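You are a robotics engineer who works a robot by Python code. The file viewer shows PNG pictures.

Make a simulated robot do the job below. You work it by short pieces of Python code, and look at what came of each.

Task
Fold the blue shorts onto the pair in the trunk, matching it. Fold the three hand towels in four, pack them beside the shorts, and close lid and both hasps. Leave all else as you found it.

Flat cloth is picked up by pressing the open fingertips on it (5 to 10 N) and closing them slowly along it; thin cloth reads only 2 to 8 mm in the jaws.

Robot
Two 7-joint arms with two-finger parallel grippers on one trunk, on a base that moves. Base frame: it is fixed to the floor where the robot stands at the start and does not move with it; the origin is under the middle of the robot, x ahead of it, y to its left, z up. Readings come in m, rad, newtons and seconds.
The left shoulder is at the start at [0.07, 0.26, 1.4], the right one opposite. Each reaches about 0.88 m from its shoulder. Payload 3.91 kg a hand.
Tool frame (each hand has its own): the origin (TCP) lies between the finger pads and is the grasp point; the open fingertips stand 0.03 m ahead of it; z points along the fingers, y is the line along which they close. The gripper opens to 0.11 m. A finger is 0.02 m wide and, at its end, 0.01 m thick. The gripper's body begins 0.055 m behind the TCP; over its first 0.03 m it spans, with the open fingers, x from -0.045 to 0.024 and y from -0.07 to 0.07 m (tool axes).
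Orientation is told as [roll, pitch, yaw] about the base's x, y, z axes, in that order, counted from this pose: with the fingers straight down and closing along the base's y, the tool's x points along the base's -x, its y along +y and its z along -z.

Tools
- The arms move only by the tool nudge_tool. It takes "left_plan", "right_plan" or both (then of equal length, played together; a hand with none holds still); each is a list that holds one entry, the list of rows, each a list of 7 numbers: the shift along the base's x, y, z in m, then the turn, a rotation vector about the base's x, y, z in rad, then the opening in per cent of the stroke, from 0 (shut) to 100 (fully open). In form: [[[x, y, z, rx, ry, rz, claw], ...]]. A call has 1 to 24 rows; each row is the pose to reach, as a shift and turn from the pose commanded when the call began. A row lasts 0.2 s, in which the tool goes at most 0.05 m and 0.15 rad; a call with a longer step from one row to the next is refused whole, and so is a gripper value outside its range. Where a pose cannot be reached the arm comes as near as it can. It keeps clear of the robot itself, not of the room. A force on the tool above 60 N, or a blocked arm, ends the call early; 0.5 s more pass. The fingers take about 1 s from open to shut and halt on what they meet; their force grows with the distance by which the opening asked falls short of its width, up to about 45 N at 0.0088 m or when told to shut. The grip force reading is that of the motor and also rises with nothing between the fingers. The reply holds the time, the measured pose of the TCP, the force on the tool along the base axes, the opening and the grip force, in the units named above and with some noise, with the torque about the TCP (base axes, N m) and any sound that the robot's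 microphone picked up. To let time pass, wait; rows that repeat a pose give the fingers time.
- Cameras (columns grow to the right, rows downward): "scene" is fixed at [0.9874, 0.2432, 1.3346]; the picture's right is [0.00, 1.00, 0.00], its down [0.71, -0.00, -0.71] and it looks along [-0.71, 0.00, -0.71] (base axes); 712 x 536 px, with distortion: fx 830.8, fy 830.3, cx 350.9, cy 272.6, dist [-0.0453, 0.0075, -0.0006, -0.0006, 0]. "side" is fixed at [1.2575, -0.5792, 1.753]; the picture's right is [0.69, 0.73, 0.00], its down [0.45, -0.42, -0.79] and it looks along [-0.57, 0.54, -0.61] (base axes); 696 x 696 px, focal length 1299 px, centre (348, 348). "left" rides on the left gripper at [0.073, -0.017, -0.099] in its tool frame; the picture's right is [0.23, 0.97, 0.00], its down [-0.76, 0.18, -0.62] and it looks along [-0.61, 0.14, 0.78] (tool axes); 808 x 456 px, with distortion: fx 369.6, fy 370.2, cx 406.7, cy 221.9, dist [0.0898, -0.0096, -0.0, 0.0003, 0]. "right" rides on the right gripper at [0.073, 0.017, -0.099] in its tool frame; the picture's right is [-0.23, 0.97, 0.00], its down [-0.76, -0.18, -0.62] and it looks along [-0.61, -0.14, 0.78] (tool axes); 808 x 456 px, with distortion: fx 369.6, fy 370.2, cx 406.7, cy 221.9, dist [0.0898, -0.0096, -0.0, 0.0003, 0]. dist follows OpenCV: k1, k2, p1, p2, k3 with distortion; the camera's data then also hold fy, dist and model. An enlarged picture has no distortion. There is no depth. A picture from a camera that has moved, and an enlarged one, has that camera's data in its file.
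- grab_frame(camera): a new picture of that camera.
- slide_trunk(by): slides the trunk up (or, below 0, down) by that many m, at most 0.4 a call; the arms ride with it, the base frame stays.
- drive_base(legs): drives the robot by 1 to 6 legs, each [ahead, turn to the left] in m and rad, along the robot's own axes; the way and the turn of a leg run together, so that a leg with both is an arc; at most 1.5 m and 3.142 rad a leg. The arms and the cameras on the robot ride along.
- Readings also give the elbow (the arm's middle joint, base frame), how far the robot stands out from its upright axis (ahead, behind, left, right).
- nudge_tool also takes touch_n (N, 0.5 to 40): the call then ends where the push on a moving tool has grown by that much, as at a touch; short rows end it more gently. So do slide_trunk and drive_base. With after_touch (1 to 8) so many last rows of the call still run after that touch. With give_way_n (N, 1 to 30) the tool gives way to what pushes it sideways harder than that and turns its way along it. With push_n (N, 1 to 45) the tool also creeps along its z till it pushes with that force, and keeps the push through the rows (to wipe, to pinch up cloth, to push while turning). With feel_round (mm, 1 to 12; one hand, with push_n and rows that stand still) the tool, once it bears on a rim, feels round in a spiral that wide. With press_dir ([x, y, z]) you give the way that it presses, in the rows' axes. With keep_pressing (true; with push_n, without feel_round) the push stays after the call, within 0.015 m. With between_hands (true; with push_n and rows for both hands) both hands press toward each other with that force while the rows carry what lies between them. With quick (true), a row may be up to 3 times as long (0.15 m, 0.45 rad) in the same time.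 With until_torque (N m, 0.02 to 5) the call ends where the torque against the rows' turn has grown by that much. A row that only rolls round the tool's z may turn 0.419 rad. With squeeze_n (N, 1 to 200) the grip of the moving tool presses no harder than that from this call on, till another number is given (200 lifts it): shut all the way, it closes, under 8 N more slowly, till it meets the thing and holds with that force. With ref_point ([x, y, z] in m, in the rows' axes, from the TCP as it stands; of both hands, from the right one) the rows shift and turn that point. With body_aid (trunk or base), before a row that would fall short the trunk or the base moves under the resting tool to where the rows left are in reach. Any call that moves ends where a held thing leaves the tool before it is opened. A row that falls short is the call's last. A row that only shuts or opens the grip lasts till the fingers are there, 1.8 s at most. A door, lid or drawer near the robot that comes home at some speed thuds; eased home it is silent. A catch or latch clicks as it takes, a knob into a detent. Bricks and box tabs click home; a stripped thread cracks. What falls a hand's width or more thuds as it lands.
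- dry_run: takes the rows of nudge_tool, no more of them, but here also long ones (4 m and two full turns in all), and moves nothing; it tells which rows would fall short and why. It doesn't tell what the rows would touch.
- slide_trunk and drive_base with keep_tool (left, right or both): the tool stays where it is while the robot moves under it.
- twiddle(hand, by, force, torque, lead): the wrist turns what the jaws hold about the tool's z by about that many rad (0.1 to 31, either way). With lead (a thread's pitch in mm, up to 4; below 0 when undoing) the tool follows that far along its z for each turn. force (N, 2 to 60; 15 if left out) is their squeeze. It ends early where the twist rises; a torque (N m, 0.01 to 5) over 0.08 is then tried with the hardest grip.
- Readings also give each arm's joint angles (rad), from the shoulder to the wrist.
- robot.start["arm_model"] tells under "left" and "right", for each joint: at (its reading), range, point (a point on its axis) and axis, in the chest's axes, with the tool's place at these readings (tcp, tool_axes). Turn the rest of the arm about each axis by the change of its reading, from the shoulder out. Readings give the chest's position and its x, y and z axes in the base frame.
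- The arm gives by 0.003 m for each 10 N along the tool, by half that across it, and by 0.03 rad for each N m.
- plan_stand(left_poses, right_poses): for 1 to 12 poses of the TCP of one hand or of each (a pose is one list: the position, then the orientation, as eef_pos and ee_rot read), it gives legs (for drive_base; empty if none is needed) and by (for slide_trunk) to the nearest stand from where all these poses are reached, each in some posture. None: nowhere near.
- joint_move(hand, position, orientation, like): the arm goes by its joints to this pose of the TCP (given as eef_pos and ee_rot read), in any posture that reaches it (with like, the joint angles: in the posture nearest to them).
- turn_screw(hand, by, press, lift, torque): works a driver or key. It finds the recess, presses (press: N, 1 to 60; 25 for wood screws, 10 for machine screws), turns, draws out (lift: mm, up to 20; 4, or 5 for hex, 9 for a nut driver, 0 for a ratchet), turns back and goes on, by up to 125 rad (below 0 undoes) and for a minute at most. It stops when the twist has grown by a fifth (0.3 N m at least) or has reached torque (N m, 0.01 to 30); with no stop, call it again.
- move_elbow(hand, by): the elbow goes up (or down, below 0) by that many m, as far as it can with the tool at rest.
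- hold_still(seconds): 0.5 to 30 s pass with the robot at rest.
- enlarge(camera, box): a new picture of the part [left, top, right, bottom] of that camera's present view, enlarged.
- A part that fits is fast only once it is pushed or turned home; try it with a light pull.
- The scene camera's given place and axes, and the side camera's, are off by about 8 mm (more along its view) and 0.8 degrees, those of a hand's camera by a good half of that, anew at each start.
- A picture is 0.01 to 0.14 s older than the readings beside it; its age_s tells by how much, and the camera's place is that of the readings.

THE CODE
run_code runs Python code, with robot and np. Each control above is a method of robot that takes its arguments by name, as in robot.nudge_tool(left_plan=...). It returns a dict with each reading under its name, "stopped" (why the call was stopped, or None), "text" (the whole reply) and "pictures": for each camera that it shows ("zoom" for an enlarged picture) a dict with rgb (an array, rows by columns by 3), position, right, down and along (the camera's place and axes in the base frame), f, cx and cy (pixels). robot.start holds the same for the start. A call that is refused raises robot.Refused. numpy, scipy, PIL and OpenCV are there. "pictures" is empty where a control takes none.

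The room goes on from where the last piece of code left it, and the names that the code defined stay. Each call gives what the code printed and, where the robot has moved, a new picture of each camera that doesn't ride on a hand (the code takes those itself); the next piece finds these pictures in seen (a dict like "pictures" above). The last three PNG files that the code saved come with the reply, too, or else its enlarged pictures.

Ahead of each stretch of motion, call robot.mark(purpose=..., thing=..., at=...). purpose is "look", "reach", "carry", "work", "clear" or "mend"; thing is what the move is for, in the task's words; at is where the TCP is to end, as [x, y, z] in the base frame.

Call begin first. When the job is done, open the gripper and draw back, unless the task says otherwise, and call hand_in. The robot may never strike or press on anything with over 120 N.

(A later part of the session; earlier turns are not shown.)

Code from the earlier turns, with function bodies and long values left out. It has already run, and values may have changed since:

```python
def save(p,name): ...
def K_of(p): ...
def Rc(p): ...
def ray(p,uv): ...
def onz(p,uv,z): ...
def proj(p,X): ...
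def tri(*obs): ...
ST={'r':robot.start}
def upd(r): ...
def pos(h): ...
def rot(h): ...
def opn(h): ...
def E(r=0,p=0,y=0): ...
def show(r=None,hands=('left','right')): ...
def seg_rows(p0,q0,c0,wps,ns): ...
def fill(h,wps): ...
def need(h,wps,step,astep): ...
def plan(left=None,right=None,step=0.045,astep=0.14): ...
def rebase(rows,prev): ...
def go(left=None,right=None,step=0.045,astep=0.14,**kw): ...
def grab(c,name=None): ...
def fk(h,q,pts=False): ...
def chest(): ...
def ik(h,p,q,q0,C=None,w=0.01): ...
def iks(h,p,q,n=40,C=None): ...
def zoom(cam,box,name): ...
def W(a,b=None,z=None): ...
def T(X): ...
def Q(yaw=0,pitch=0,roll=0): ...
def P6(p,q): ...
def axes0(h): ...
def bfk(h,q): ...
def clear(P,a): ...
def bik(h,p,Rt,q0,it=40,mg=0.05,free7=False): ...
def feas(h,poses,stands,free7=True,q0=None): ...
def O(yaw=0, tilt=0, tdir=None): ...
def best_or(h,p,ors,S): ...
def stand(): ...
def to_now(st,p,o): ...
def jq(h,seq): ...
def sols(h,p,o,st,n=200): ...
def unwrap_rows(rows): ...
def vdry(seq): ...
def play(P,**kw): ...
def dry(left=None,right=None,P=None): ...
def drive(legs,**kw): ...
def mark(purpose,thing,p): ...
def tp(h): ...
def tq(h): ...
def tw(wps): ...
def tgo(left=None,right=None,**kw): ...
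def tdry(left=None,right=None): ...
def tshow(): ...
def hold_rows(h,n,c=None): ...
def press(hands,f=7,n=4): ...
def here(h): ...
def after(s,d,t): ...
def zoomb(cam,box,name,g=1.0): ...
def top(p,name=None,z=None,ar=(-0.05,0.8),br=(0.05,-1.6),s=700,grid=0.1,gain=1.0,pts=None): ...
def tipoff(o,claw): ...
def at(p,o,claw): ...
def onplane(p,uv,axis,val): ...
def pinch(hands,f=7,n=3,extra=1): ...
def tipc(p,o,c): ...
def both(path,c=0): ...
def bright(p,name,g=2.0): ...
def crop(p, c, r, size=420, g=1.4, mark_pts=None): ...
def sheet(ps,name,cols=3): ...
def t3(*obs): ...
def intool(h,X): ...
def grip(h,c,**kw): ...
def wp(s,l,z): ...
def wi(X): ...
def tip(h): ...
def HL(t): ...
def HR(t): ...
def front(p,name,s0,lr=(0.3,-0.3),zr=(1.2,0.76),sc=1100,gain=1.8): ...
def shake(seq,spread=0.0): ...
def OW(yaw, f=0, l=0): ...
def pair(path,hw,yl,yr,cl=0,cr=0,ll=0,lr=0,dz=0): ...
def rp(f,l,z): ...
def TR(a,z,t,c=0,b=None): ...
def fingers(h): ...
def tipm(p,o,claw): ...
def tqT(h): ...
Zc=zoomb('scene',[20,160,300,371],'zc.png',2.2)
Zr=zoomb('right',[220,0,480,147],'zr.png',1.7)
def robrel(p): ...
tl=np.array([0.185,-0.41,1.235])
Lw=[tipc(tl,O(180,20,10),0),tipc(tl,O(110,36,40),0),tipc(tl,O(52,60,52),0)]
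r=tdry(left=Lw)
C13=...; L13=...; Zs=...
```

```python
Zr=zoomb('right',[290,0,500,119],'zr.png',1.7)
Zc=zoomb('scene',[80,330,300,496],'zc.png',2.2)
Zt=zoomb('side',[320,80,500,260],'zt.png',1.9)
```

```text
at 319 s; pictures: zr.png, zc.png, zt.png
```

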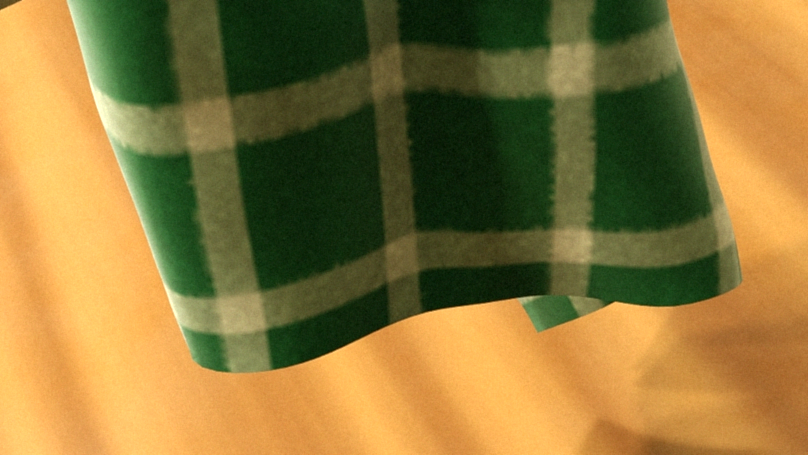

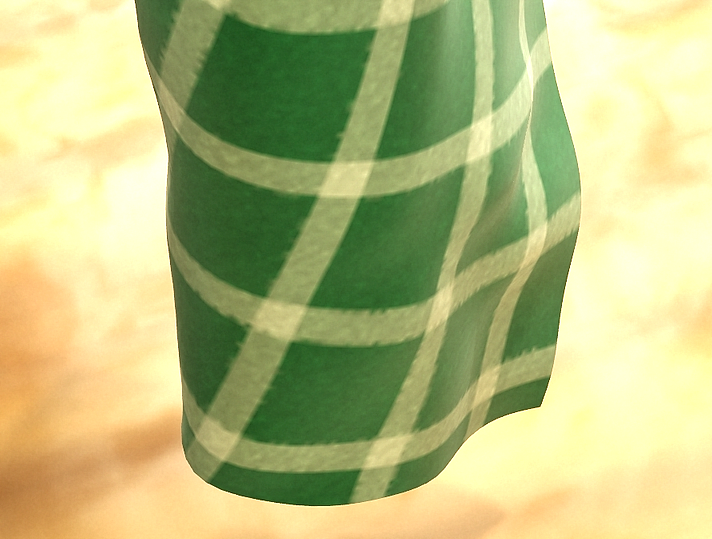

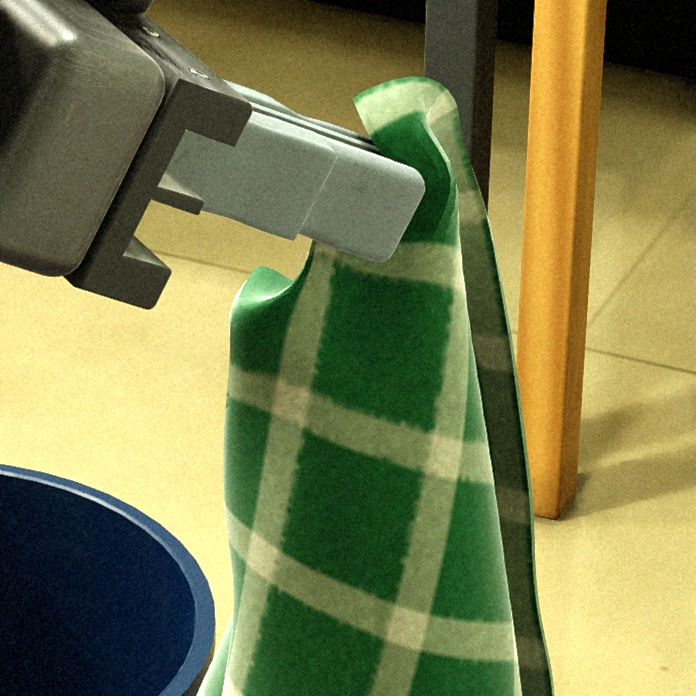

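```python
print('D');t3((Zr,(538,332)),(Zc,(540,406)))
print('#3');t3((Zr,(730,290)),(Zc,(203,478)),(Zs,(478,670)))
print('#4');t3((Zr,(572,295)),(Zs,(405,605)))
print('#5');t3((Zr,(405,315)),(Zs,(328,552)))
print('#6');t3((Zr,(248,372)),(Zs,(240,522)))
print('N');t3((C13,(277,173)),(Zs,(524,69)))
Zc2=zoomb('scene',[60,0,360,226],'zc.png',2.6)
for uv in [(258,228),(235,180),(222,120)]:
    print(uv,[ (T(onz(Zs,uv,z)).round(3).tolist(),proj(Zc2,onz(Zs,uv,z)).round(0).tolist()) for z in (0.95,1.0,1.03)])
```

```text
D
[ 0.2337 -0.397   0.787 ] [0.0037, 0.0037]
#3
[ 0.2568 -0.4732  0.8321] [0.0069, 0.0027, 0.0049]
#4
[ 0.2217 -0.4584  0.8394] [0.0046, 0.0046]
#5
[ 0.1851 -0.453   0.8492] [0.005, 0.005]
#6
[ 0.1483 -0.459   0.8568] [0.0058, 0.0058]
N
[ 0.2188 -0.3536  1.0303] [0.0029, 0.0029]
(258, 228) [([0.128, -0.398, 0.95], [299.0, 494.0]), ([0.155, -0.456, 1.0], [86.0, 460.0]), ([0.17, -0.49, 1.03], [-71.0, 436.0])]
(235, 180) [([0.107, -0.374, 0.95], [360.0, 433.0]), ([0.134, -0.433, 1.0], [158.0, 398.0]), ([0.151, -0.468, 1.03], [10.0, 372.0])]
(222, 120) [([0.085, -0.339, 0.95], [447.0, 369.0]), ([0.113, -0.4, 1.0], [257.0, 331.0]), ([0.131, -0.437, 1.03], [119.0, 304.0])]
at 319 s; pictures: zc.png
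```

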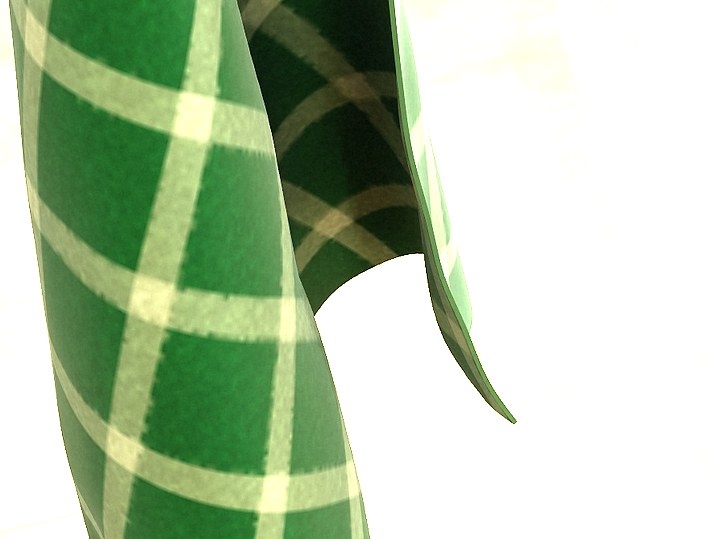

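```python
tl=np.array([0.175,-0.43,1.235])
for ps,ti in ((20,60),(10,60),(0,60),(0,45)):
    print(ps,ti,end=' ');tdry(left=[tipc(tl,O(ps,ti,ps),0)])
Np=tl+np.array([0.063,0.022,-0.19])
for ph in (105,120,135):
  for ti in (75,90):
    v=np.array([np.cos(np.radians(ph)),np.sin(np.radians(ph)),0]);o=O(ph+180,ti,ph)
    print(ph,ti,end=' ')
    tdry(right=[tipc(Np-0.13*v,o,40),tipc(Np+0.027*v,o,40),tipc((0.2,-0.48,1.2),O(230,40,80),0),tipc((0.2,-0.52,1.26),O(170,20,70),0),tipc((0.2,-0.52,1.26),O(115,25,115),0),tipc(wp(0.02,-0.18,1.11),OW(90,0,50),0),tipc(wp(-0.14,-0.18,0.905),OW(90,0,50),0)])
```

```text
20 60 every row is in reach
10 60 left hand would fall short: row 4 (row 4: joint 7 at its end (1 is at the shoulder); short by 0.002 m and 0.087 rad; another posture of the arm reaches the last pose; with body_aid the robot looks for a place from which the rows are in reach)
0 60 left hand would fall short: row 4, 5 (row 4: joint 3, 7 at its end (1 is at the shoulder); short by 0.002 m and 0.087 rad; another posture of the arm reaches the last pose; with body_aid the robot looks for a place from which the rows are in reach)
0 45 left hand would fall short: row 4, 5 (row 4: joint 3, 7 at its end (1 is at the shoulder); short by 0.003 m and 0.122 rad; another posture of the arm reaches the last pose; with body_aid the robot looks for a place from which the rows are in reach)
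105 75 every row is in reach
105 90 every row is in reach
120 75 every row is in reach
120 90 every row is in reach
135 75 every row is in reach
135 90 every row is in reach
at 319 s; pictures: scene, side
```

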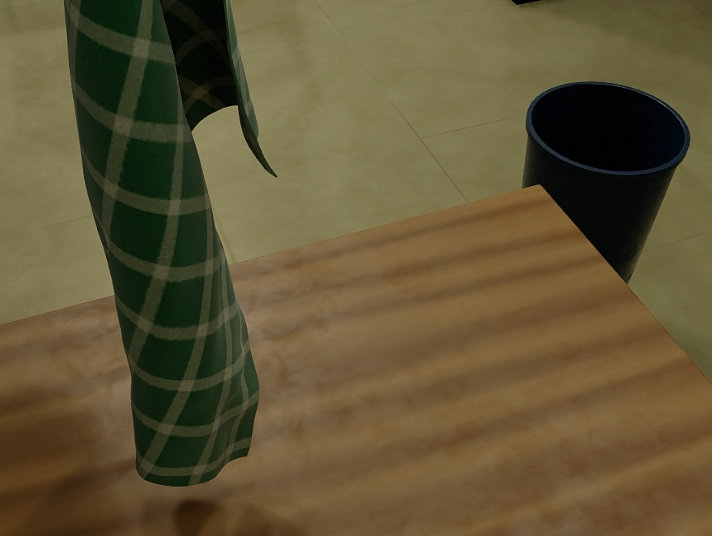

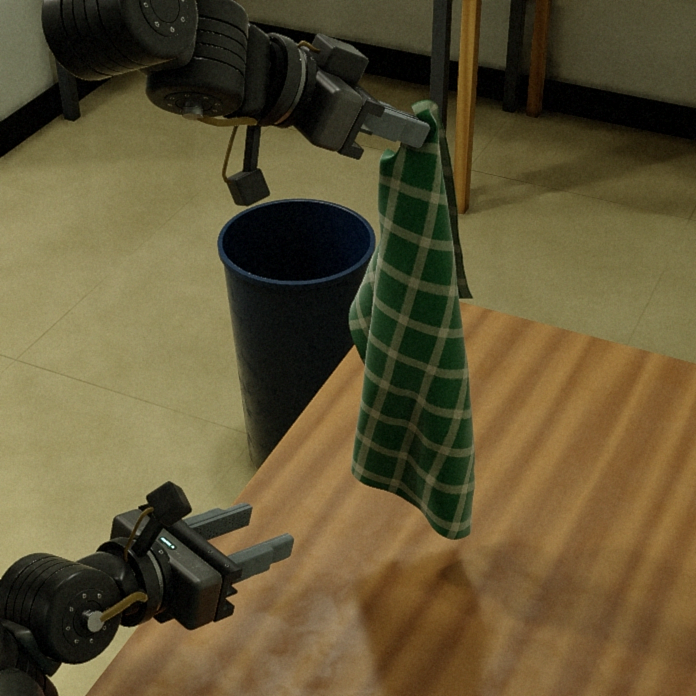

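```python
tl=np.array([0.175,-0.43,1.235])
Lw=[tipc((tl+tip('left'))/2,O(35,60,35),0),tipc(tl,O(19,60,19),0)]
Rw=[tipc((0.26,-0.585,1.0),O(283,78,103),40),tipc((0.305,-0.465,1.045),O(315,84,135),40)]
r=tdry(left=Lw,right=Rw)
if 'every row' in r['text']:
    mark('reach','green towel',Rw[-1][0])
    tgo(left=Lw,right=Rw,step=0.04)
    upd(robot.hold_still(seconds=0.6))
    print('elbow',T(np.array(ST['r']['right_elbow'])))
    S14=grab('side');C14=grab('scene');R14=grab('right','r.png')
    Zs=zoomb('side',[380,220,600,440],'zs.png',1.9)
```

```text
every row is in reach
t 322.8 stand [-0.259 -0.789 34.736  1.321]
  left [ 0.1504 -0.439   1.25  ] z [ 0.82  0.28 -0.5 ] y [-0.32  0.95  0.  ] F [ 0.7 -0.1 -0.9] open 0.0022 grip 42.7 q [ 2.33  0.09 -2.14  2.28 -1.02 -0.71 -2.83]
  right [ 0.3265 -0.4867  1.048 ] z [-0.7   0.71 -0.11] y [ 0.71  0.7  -0.  ] F [-0.2 -2.1 -1.5] open 0.0428 grip 0.1 q [ 1.23  0.33 -1.79  0.71  0.14  1.31 -1.86]
elbow [ 0.2846 -0.8451  1.193 ]
at 324 s; pictures: scene, side, r.png, zs.png
```

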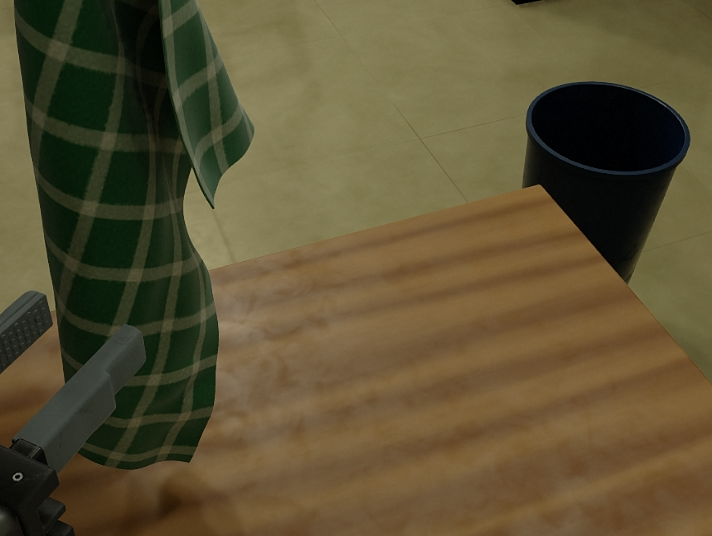

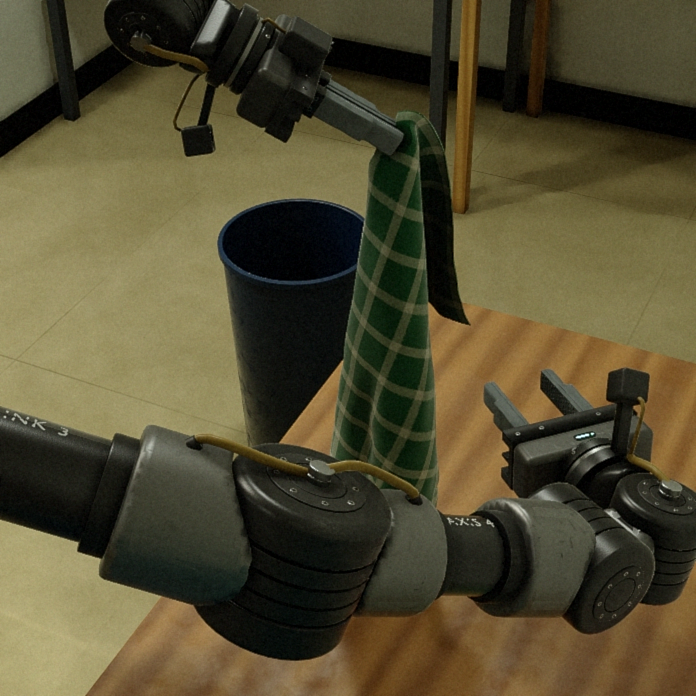

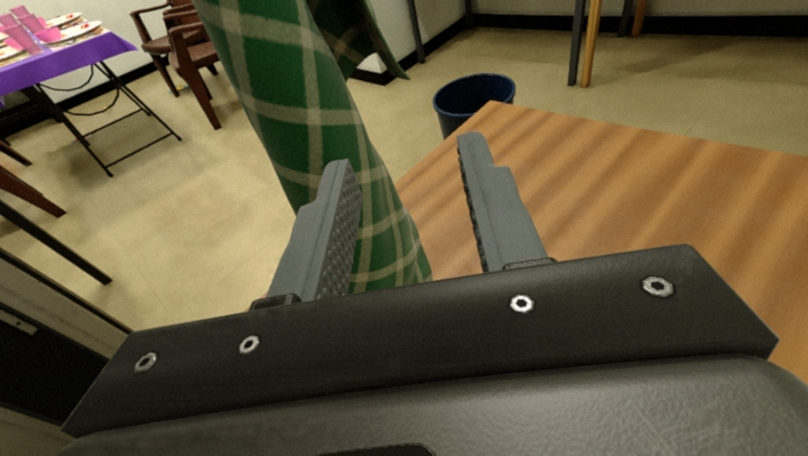

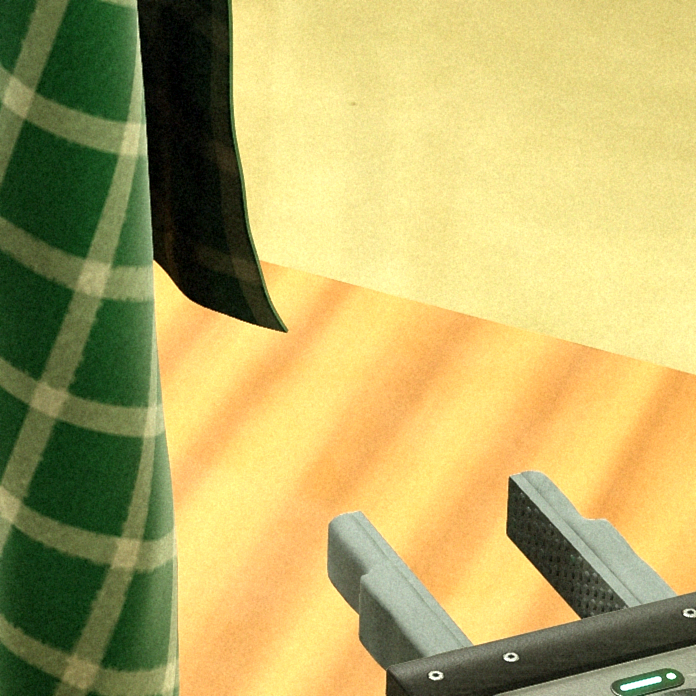

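```python
Zr=zoomb('right',[300,0,460,90],'zr.png',2.0)
Zc=zoomb('scene',[140,100,300,220],'zc.png',2.0)
N=t3((Zs,(288,332)),(C14,(213,208)),(R14,(410,79)))
t3((Zs,(288,332)),(C14,(213,208)))
t3((R14,(410,79)),(C14,(213,208)))
for h,p in (('tip',tip('right')),):
    print(p,[proj(q,W(p)).round(0) for q in (Zs,C14,R14)])
for f in fingers('right'): print(proj(Zs,W(f)).round(0),proj(C14,W(f)).round(0),proj(R14,W(f)).round(0))
```

```text
[ 0.2371 -0.3959  1.0335] [0.0038, 0.001, 0.0031]
[ 0.2355 -0.3961  1.031 ] [0.0021, 0.0021]
[ 0.2403 -0.3962  1.0374] [0.0001, 0.0001]
[ 0.3058 -0.4659  1.0453] [array([437., 488.]), array([102., 315.]), array([406., 166.])]
[364. 535.] [ 69. 316.] [363. 197.]
[334. 542.] [ 54. 311.] [342. 200.]
[506. 503.] [143. 344.] [463. 177.]
[536. 496.] [159. 350.] [486. 172.]
[366. 474.] [ 62. 285.] [347. 155.]
[336. 480.] [ 47. 280.] [325. 160.]
[509. 441.] [138. 313.] [456. 132.]
[539. 435.] [154. 319.] [481. 126.]
at 325 s; pictures: zr.png, zc.png
```

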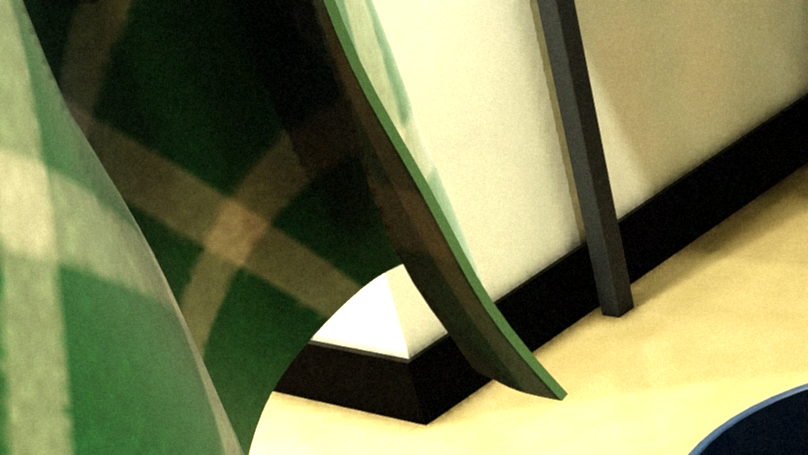

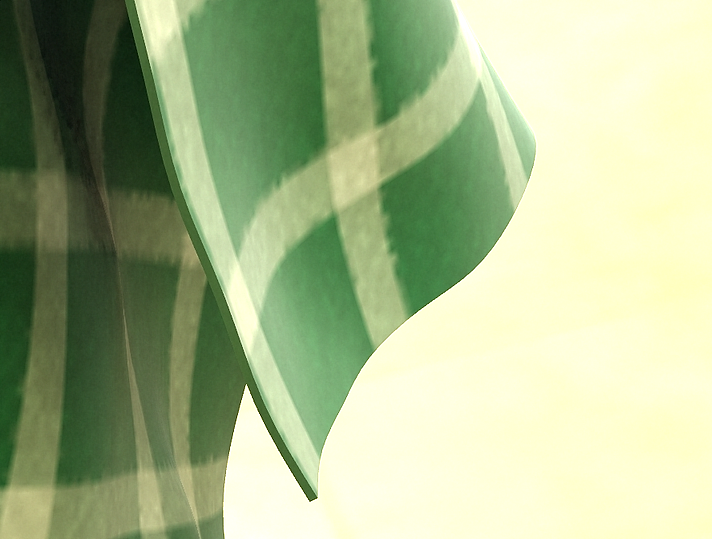

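```python
o=O(322,86,142);v=np.array([np.cos(np.radians(142)),np.sin(np.radians(142)),0])
g=np.array([0.210,-0.3835,1.046])
Rw=[tipc(g-0.05*v,o,32),tipc(g,o,32)]
r=tdry(right=Rw)
if 'every row' in r['text']:
    mark('reach','green towel',Rw[-1][0])
    tgo(right=Rw,step=0.035)
    R14=grab('right','r.png');Zc=zoomb('scene',[100,100,340,280],'zc.png',2.0)
```

```text
every row is in reach
t 326.4 stand [-0.26  -0.789 34.732  1.321]
  left [ 0.1498 -0.4386  1.2501] z [ 0.82  0.28 -0.5 ] y [-0.32  0.95  0.  ] F [ 0.4  0.  -0.1] open 0.0022 grip 42.4 q [ 2.33  0.09 -2.14  2.28 -1.02 -0.71 -2.83]
  right [ 0.2329 -0.4016  1.0475] z [-0.79  0.61 -0.07] y [ 0.61  0.79 -0.  ] F [ 0.  -2.2 -2. ] open 0.0349 grip 0.1 q [ 1.21  0.09 -1.79  0.6   0.15  1.31 -1.85]
at 327 s; pictures: scene, side, r.png, zc.png
```

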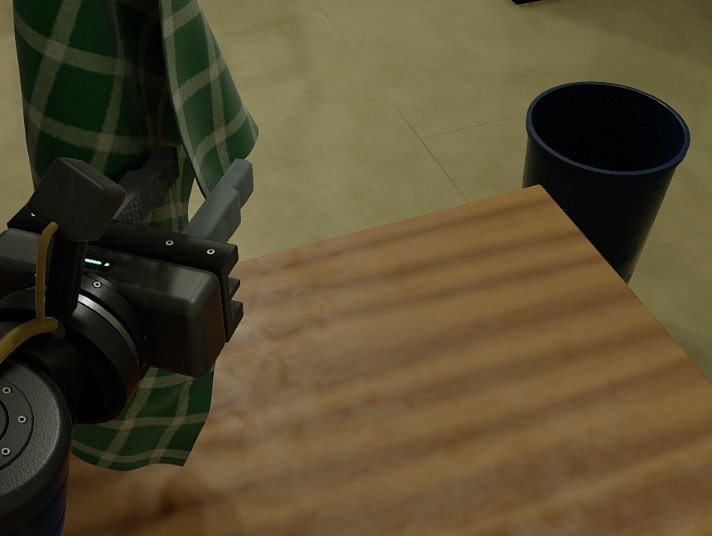

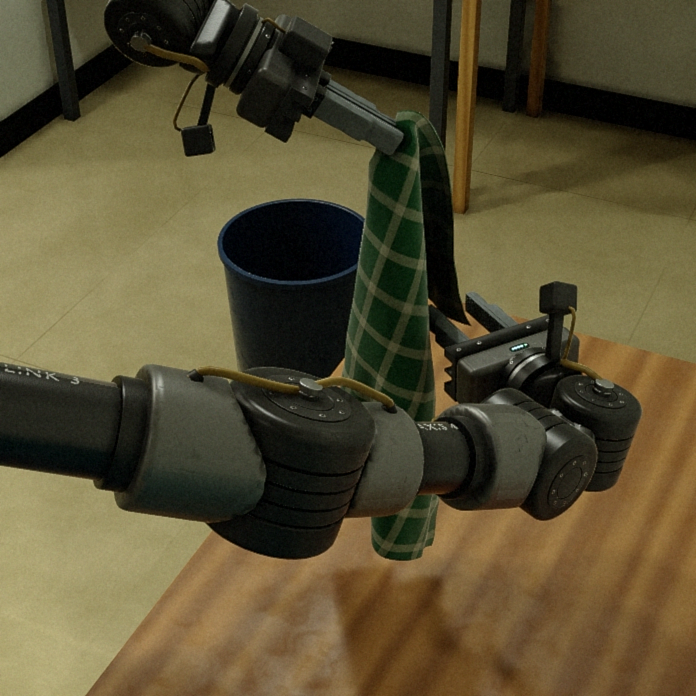

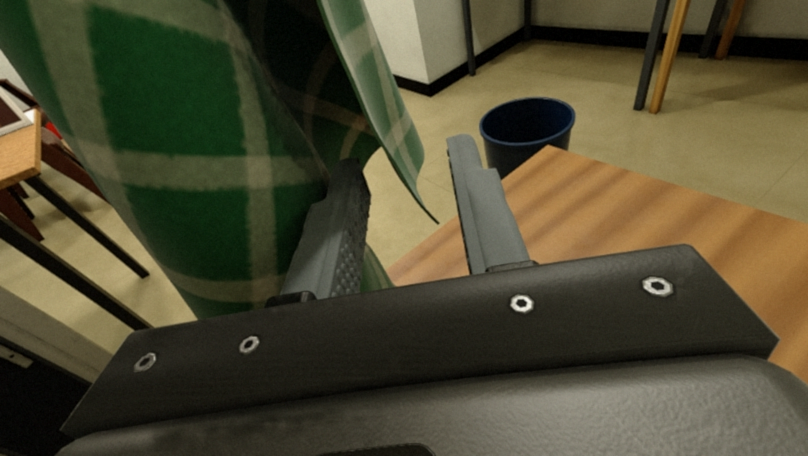

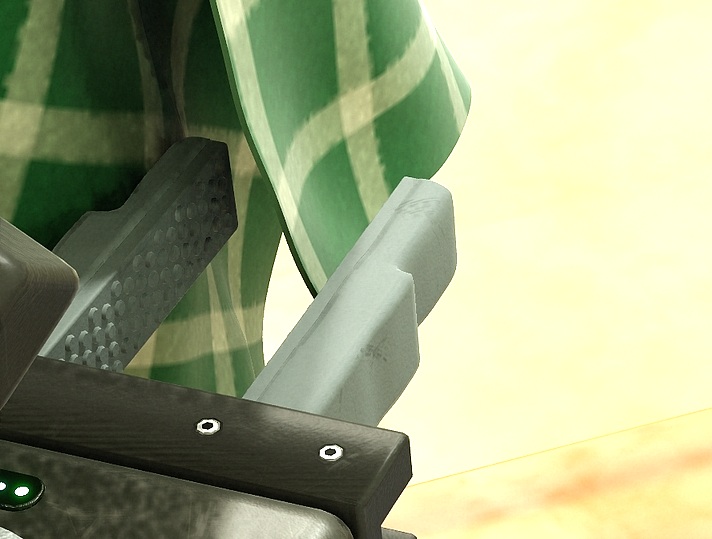

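```python
mark('work','green towel',tp('right'))
grip('right',0)
R1w=[tipc((0.265,-0.43,1.07),O(318,75,138),0),tipc((0.29,-0.47,1.16),O(305,45,125),0),tipc((0.27,-0.49,1.255),O(285,15,105),0)]
L1w=[tipc((0.16,-0.425,1.23),O(21,58,19),0),tipc((0.125,-0.405,1.2),O(25,52,15),0),tipc((0.105,-0.39,1.15),O(30,45,10),0)]
R2w=[tipc((0.25,-0.49,1.26),O(240,12,70),0),tipc((0.22,-0.475,1.26),O(185,15,80),0),tipc((0.2,-0.46,1.26),O(135,22,115),0)]
L2w=[tipc((0.06,-0.36,1.14),O(50,40,0),40),tipc((0.06,-0.3,1.06),O(85,50,-30),40),tipc((0.1,-0.29,0.97),O(120,70,-60),40)]
tdry(left=L1w+L2w,right=R1w+R2w)
```

```text
t 328.4 stand [-0.259 -0.789 34.732  1.321]
  left [ 0.1504 -0.439   1.25  ] z [ 0.82  0.28 -0.5 ] y [-0.32  0.95  0.  ] F [ 0.4  0.3 -0.4] open 0.0022 grip 42.3 q [ 2.33  0.09 -2.14  2.28 -1.02 -0.71 -2.83]
  right [ 0.2333 -0.4017  1.0476] z [-0.79  0.61 -0.07] y [ 0.61  0.79 -0.  ] F [ 0.1 -2.3 -2. ] open 0.0018 grip 45.0 q [ 1.21  0.09 -1.79  0.6   0.15  1.31 -1.85]
every row is in reach
at 328 s; pictures: scene, side
```

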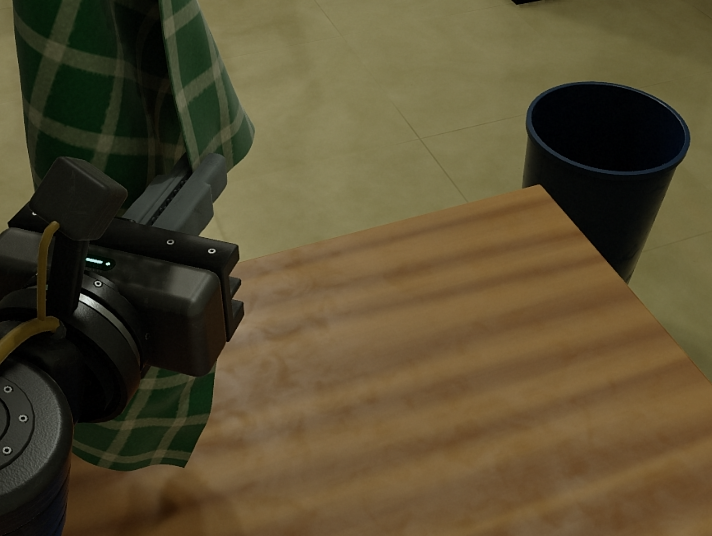

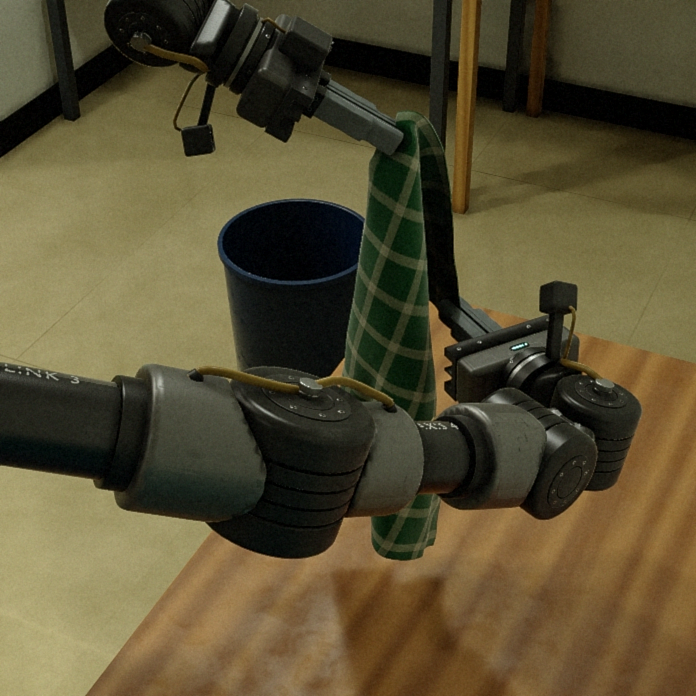

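```python
mark('carry','green towel',R1w[-1][0])
tgo(left=L1w,right=R1w)
print('elbow',T(np.array(ST['r']['right_elbow'])))
R14=grab('right','r.png')
```

```text
t 332.1 stand [-0.259 -0.79  34.736  1.321]
  left [ 0.0845 -0.3944  1.1714] z [ 0.7   0.12 -0.7 ] y [-0.4   0.88 -0.24] F [ 0.7 -0.3 -0.4] open 0.0022 grip 43.0 q [ 2.02  0.52 -1.95  2.37 -1.02 -0.61 -3.02]
  right [ 0.2709 -0.4962  1.2843] z [-0.07  0.25 -0.97] y [ 0.96  0.26 -0.  ] F [ 0.3 -0.6 -1. ] open 0.0018 grip 44.5 q [ 2.3   0.11 -2.24  1.38 -0.78  0.79 -1.34]
elbow [ 0.1996 -0.81    1.558 ]
at 332 s; pictures: scene, side, r.png
```

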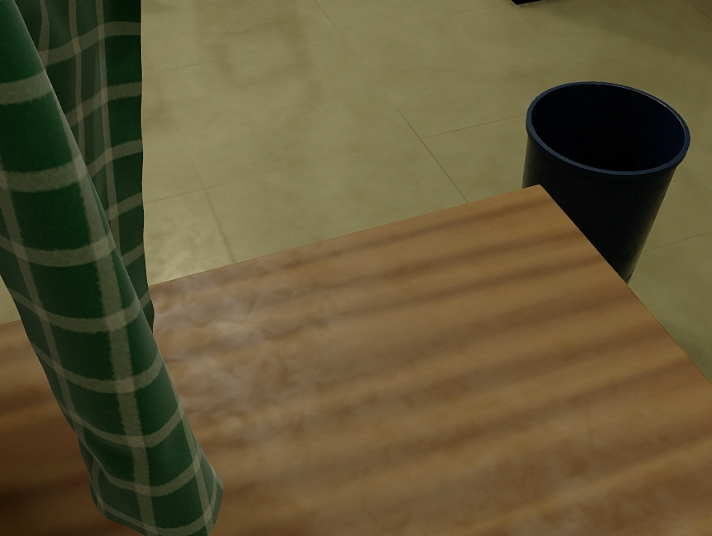

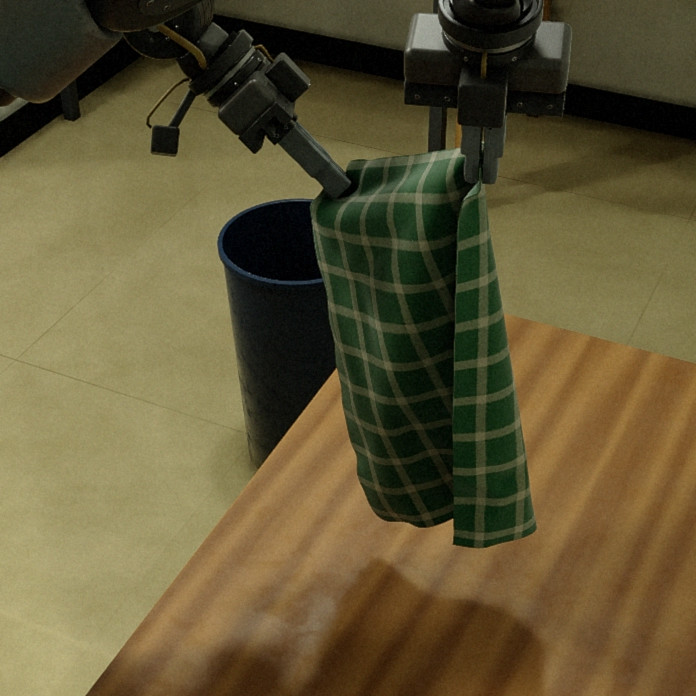

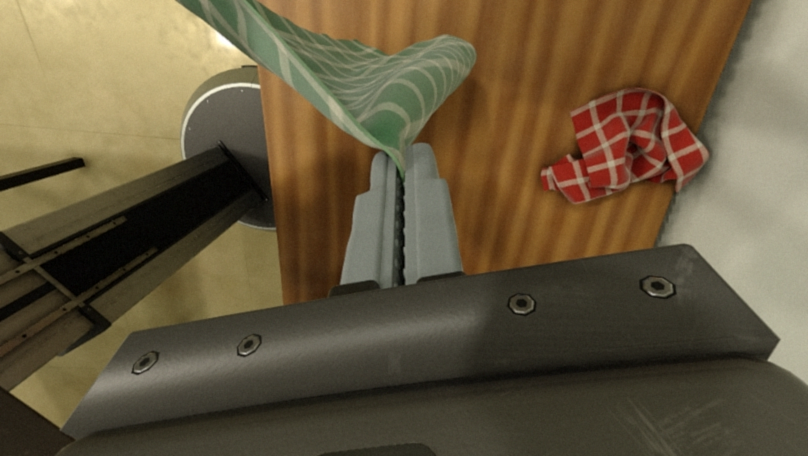

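```python
mark('clear','green towel',tp('left'))
pl=tip('left')
R2w=[tipc((0.245,-0.485,1.26),O(260,14,95),0),tipc((0.22,-0.47,1.262),O(220,16,90),0),tipc((0.2,-0.455,1.262),O(180,18,95),0)]
L2w=[tipc((0.06,-0.35,1.14),O(50,40,0),40),tipc((0.06,-0.3,1.06),O(90,50,-25),40),tipc((0.085,-0.295,0.98),O(130,70,-50),40)]
r=tdry(left=L2w,right=R2w)
if 'every row' in r['text']:
    grip('left',30)
    mark('reach','green towel',L2w[-1][0])
    tgo(left=L2w,right=R2w)
    upd(robot.hold_still(seconds=1.0))
    S15=grab('side');C15=grab('scene');L15=grab('left','l.png');R15=grab('right','r.png')
    Zs=zoomb('side',[290,290,570,570],'zs.png',1.9)
```

```text
every row is in reach
t 333.5 stand [-0.259 -0.79  34.732  1.321]
  left [ 0.0837 -0.3937  1.1713] z [ 0.7   0.12 -0.7 ] y [-0.4   0.88 -0.25] F [ 0.3  0.1 -0.4] open 0.0331 grip 0.0 q [ 2.02  0.52 -1.95  2.37 -1.02 -0.61 -3.02]
  right [ 0.2708 -0.4957  1.2842] z [-0.07  0.25 -0.97] y [ 0.96  0.26 -0.  ] F [ 0.4 -0.6 -0.9] open 0.0018 grip 44.9 q [ 2.3   0.11 -2.24  1.38 -0.78  0.79 -1.34]
t 338.6 stand [-0.259 -0.79  34.732  1.321]
  left [ 0.0674 -0.2728  0.9902] z [ 0.6  -0.72 -0.34] y [-0.77 -0.64  0.  ] F [ 0.6 -0.2  0. ] open 0.0443 grip 0.0 q [ 1.21  0.88 -1.76  1.39 -0.22  0.82 -2.23]
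  right [ 0.2021 -0.4653  1.2899] z [-0.03  0.3  -0.95] y [-0.   -0.95 -0.3 ] F [ 0.5 -0.5 -1. ] open 0.0018 grip 44.8 q [ 2.15  0.11 -1.78  1.43 -1.18  0.49  0.49]
at 341 s; pictures: scene, side, l.png, r.png, zs.png
```

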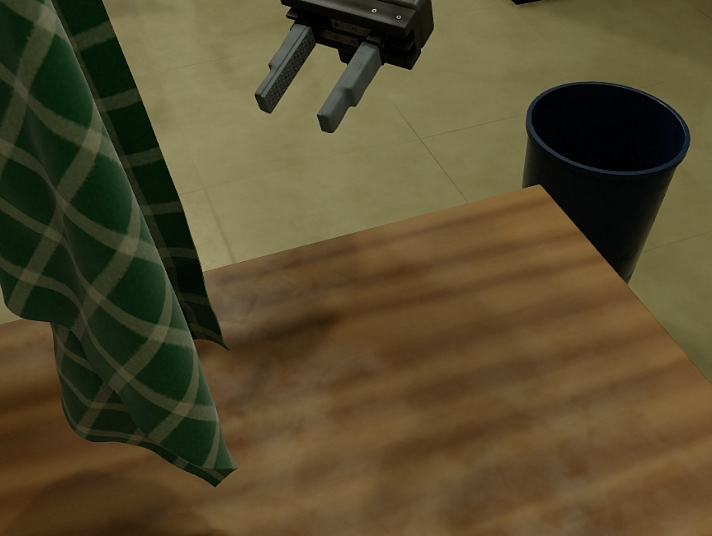

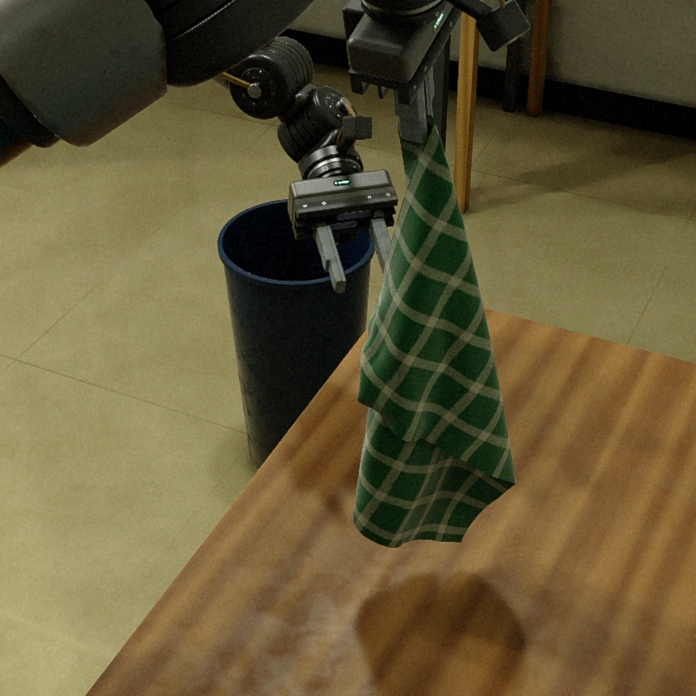

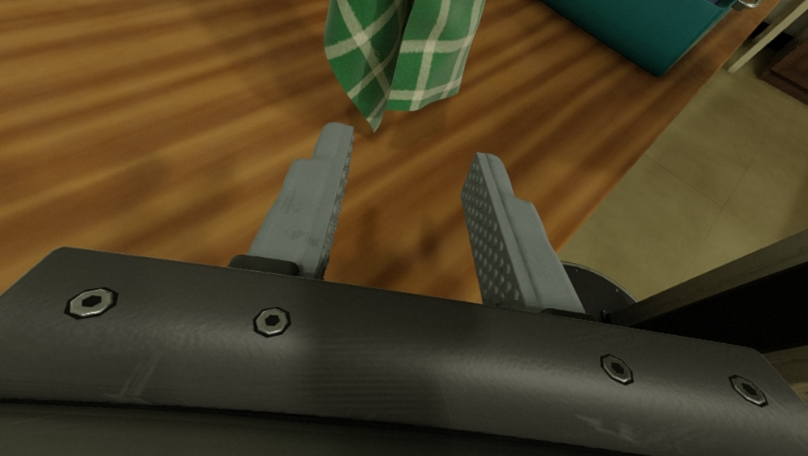

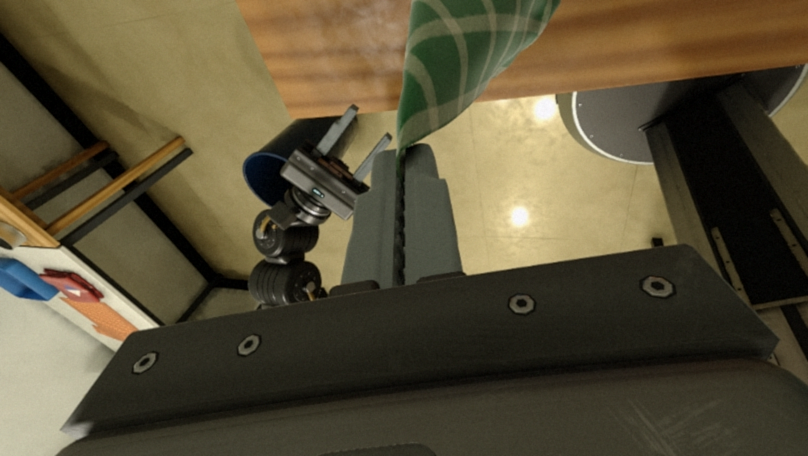

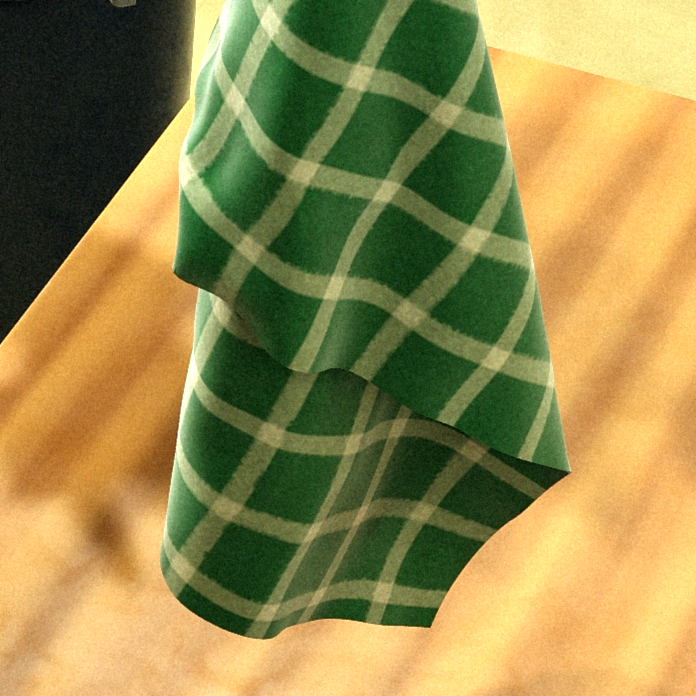

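```python
Zl=zoomb('left',[290,0,530,136],'zl.png',1.6)
Zc=zoomb('scene',[110,250,310,400],'zc.png',2.6)
t3((C15,(229,350)),(L15,(375,132)))
t3((C15,(217,486)),(L15,(375,132)))
t3((C15,(217,486)),(Zs,(432,627)))
```

```text
[ 0.1851 -0.3934  0.8536] [0.0017, 0.0017]
[ 0.2372 -0.439   0.7769] [0.0155, 0.0155]
[ 0.2542 -0.428   0.7812] [0.003, 0.003]
at 345 s; pictures: zl.png, zc.png
```

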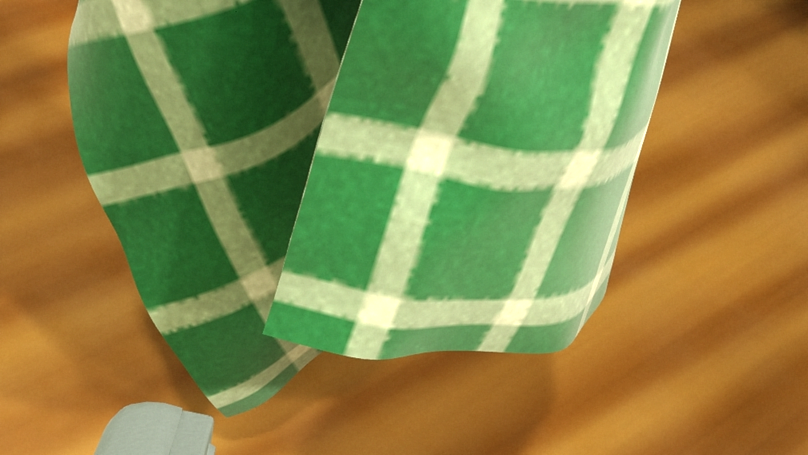

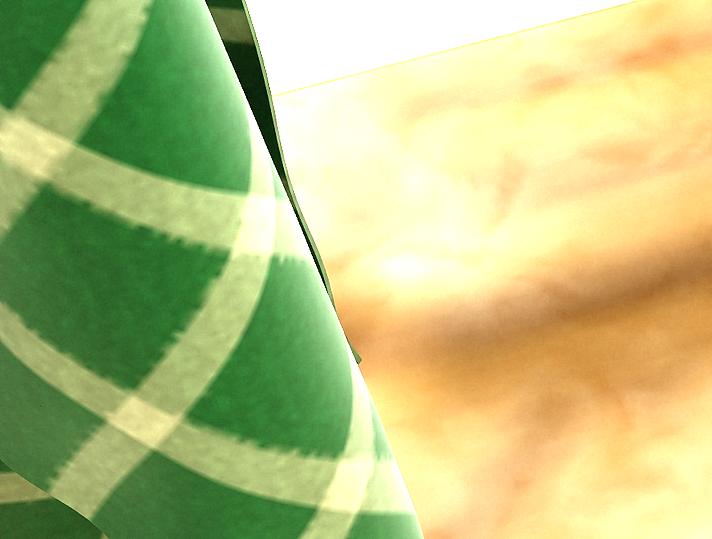

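```python
C15=grab('scene','c.png');L15=grab('left');S15=grab('side')
Zl=zoomb('left',[290,0,530,136],'zl.png',1.6)
Zc=zoomb('scene',[110,250,310,400],'zc.png',2.6)
```

```text
at 350 s; pictures: c.png, zl.png, zc.png
```

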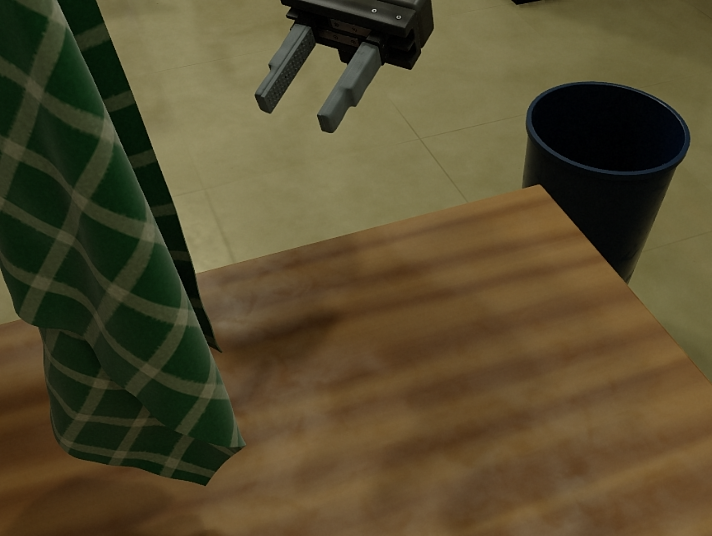

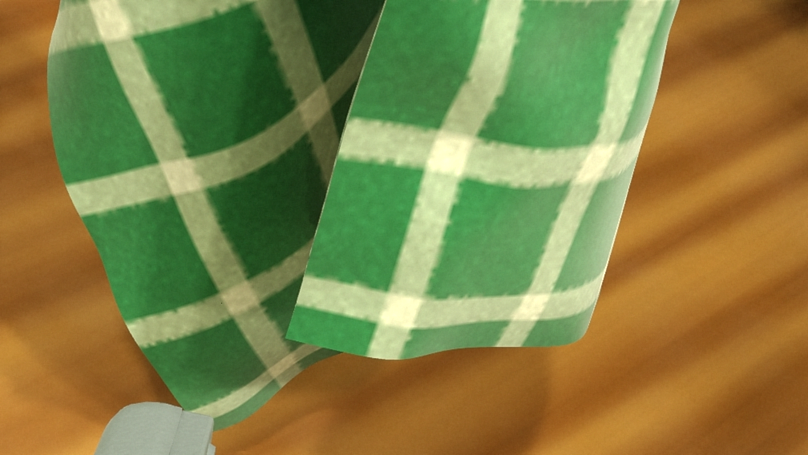

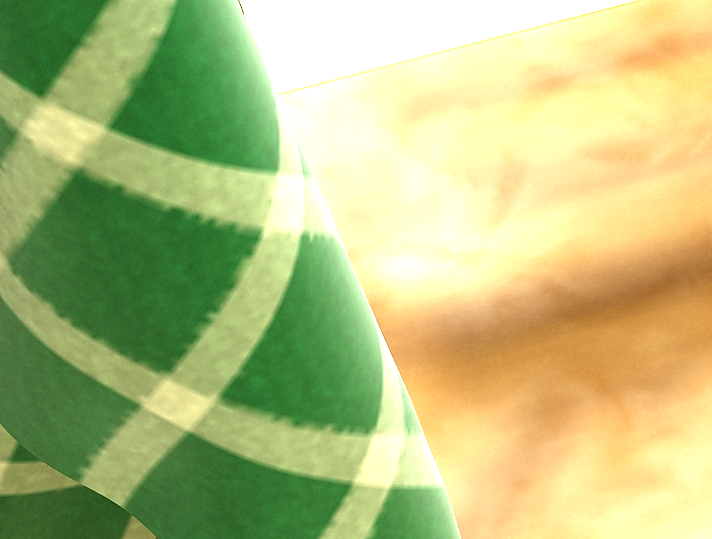

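```python
D=t3((C15,(221,352)),(L15,(372,128)))
for uv,z in (((286,338),0.853),((385,358),0.853),((512,346),0.857),((585,338),0.862)):
    print(T(onz(Zl,uv,z)))
t3((C15,(221,352)),(Zl,(286,338)))
print(tip('right'))
for ps in (-70,-85,-100,-115):
    v=np.array([np.cos(np.radians(ps)),np.sin(np.radians(ps)),0]);o=O(ps+180,65,ps)
    print(ps,end=' ');tdry(left=[tipc(np.array([0.18,-0.395,0.87])-0.08*v,o,40),tipc(np.array([0.18,-0.395,0.865])+0.027*v,o,40)])
```

```text
[ 0.1883 -0.3971  0.8547] [0.0016, 0.0016]
[ 0.2108 -0.4203  0.853 ]
[ 0.1901 -0.4386  0.853 ]
[ 0.1707 -0.4701  0.857 ]
[ 0.1581 -0.486   0.862 ]
[ 0.1987 -0.402   0.8707] [0.0025, 0.0025]
[ 0.2014 -0.456   1.2617]
-70 every row is in reach
-85 left hand would fall short: row 3, 4, 5, 6 (row 3: the arm is stretched; short by 0.01 m and 0.035 rad; the last pose is in reach with the trunk moved by -0.15 m; with body_aid the robot looks for a place from which the rows are in reach)
-100 left hand would fall short: row 3, 4, 5, 6, 7 (row 3: the arm is stretched; short by 0.012 m and 0.052 rad; the last pose is in reach with the trunk moved by -0.1 m; with body_aid the robot looks for a place from which the rows are in reach)
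-115 left hand would fall short: row 3, 4, 5, 6, 7, 8 (row 3: the arm is stretched; short by 0.012 m and 0.07 rad; the last pose is in reach with the trunk moved by -0.25 m; with body_aid the robot looks for a place from which the rows are in reach)
at 351 s; pictures: scene, side
```

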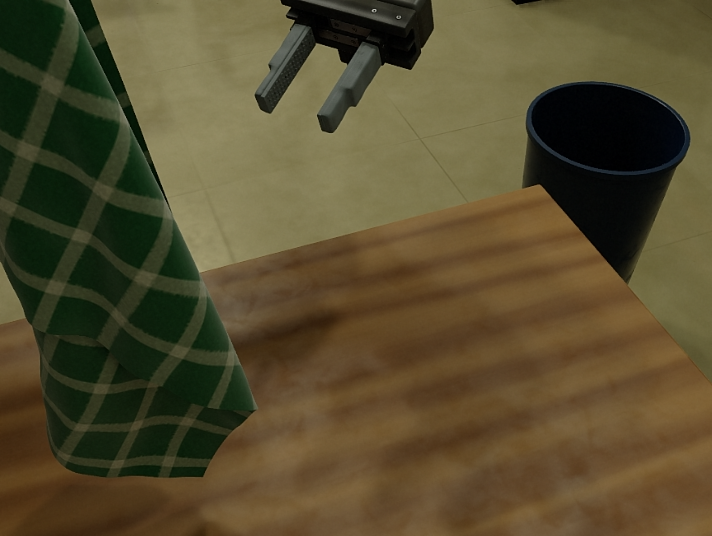

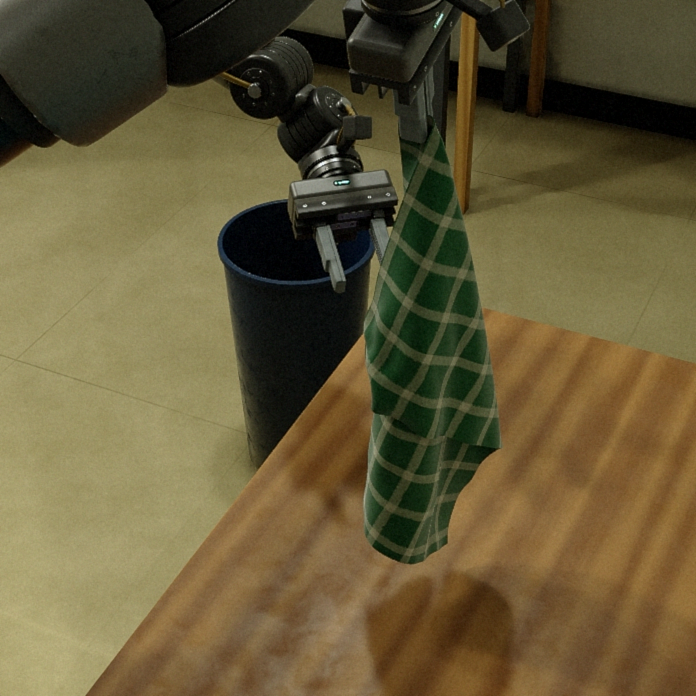

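```python
Rw=[tipc((0.208,-0.453,1.262),O(210,17,95),0),tipc((0.215,-0.45,1.255),O(240,16,95),0),tipc((0.215,-0.45,1.222),O(240,16,95),0)]
Lw=[tipc((0.09,-0.305,0.95),O(125,68,-55),40),tipc((0.1,-0.318,0.91),O(120,66,-60),40),tipc((0.11,-0.335,0.87),O(115,64,-65),40)]
r=tdry(left=Lw,right=Rw)
if 'every row' in r['text']:
    mark('reach','green towel',Lw[-1][0])
    tgo(left=Lw,right=Rw,step=0.03,astep=0.11)
    upd(robot.hold_still(seconds=1.0))
    C15=grab('scene','c.png');L15=grab('left','l.png');S15=grab('side')
```

```text
every row is in reach
t 353.9 stand [-0.259 -0.789 34.732  1.32 ]
  left [ 0.0988 -0.3113  0.8834] z [ 0.38 -0.82 -0.44] y [-0.91 -0.43  0.  ] F [-0.1  0.5  0.1] open 0.0443 grip 0.0 q [ 1.17  0.53 -1.98  0.94 -0.24  1.06 -2.41]
  right [ 0.2159 -0.4591  1.2502] z [-0.03  0.28 -0.96] y [ 0.86 -0.48 -0.16] F [ 0.8 -0.7 -0.7] open 0.0018 grip 45.0 q [ 2.18  0.07 -2.01  1.45 -0.95  0.55 -0.48]
at 356 s; pictures: scene, side, c.png, l.png
```

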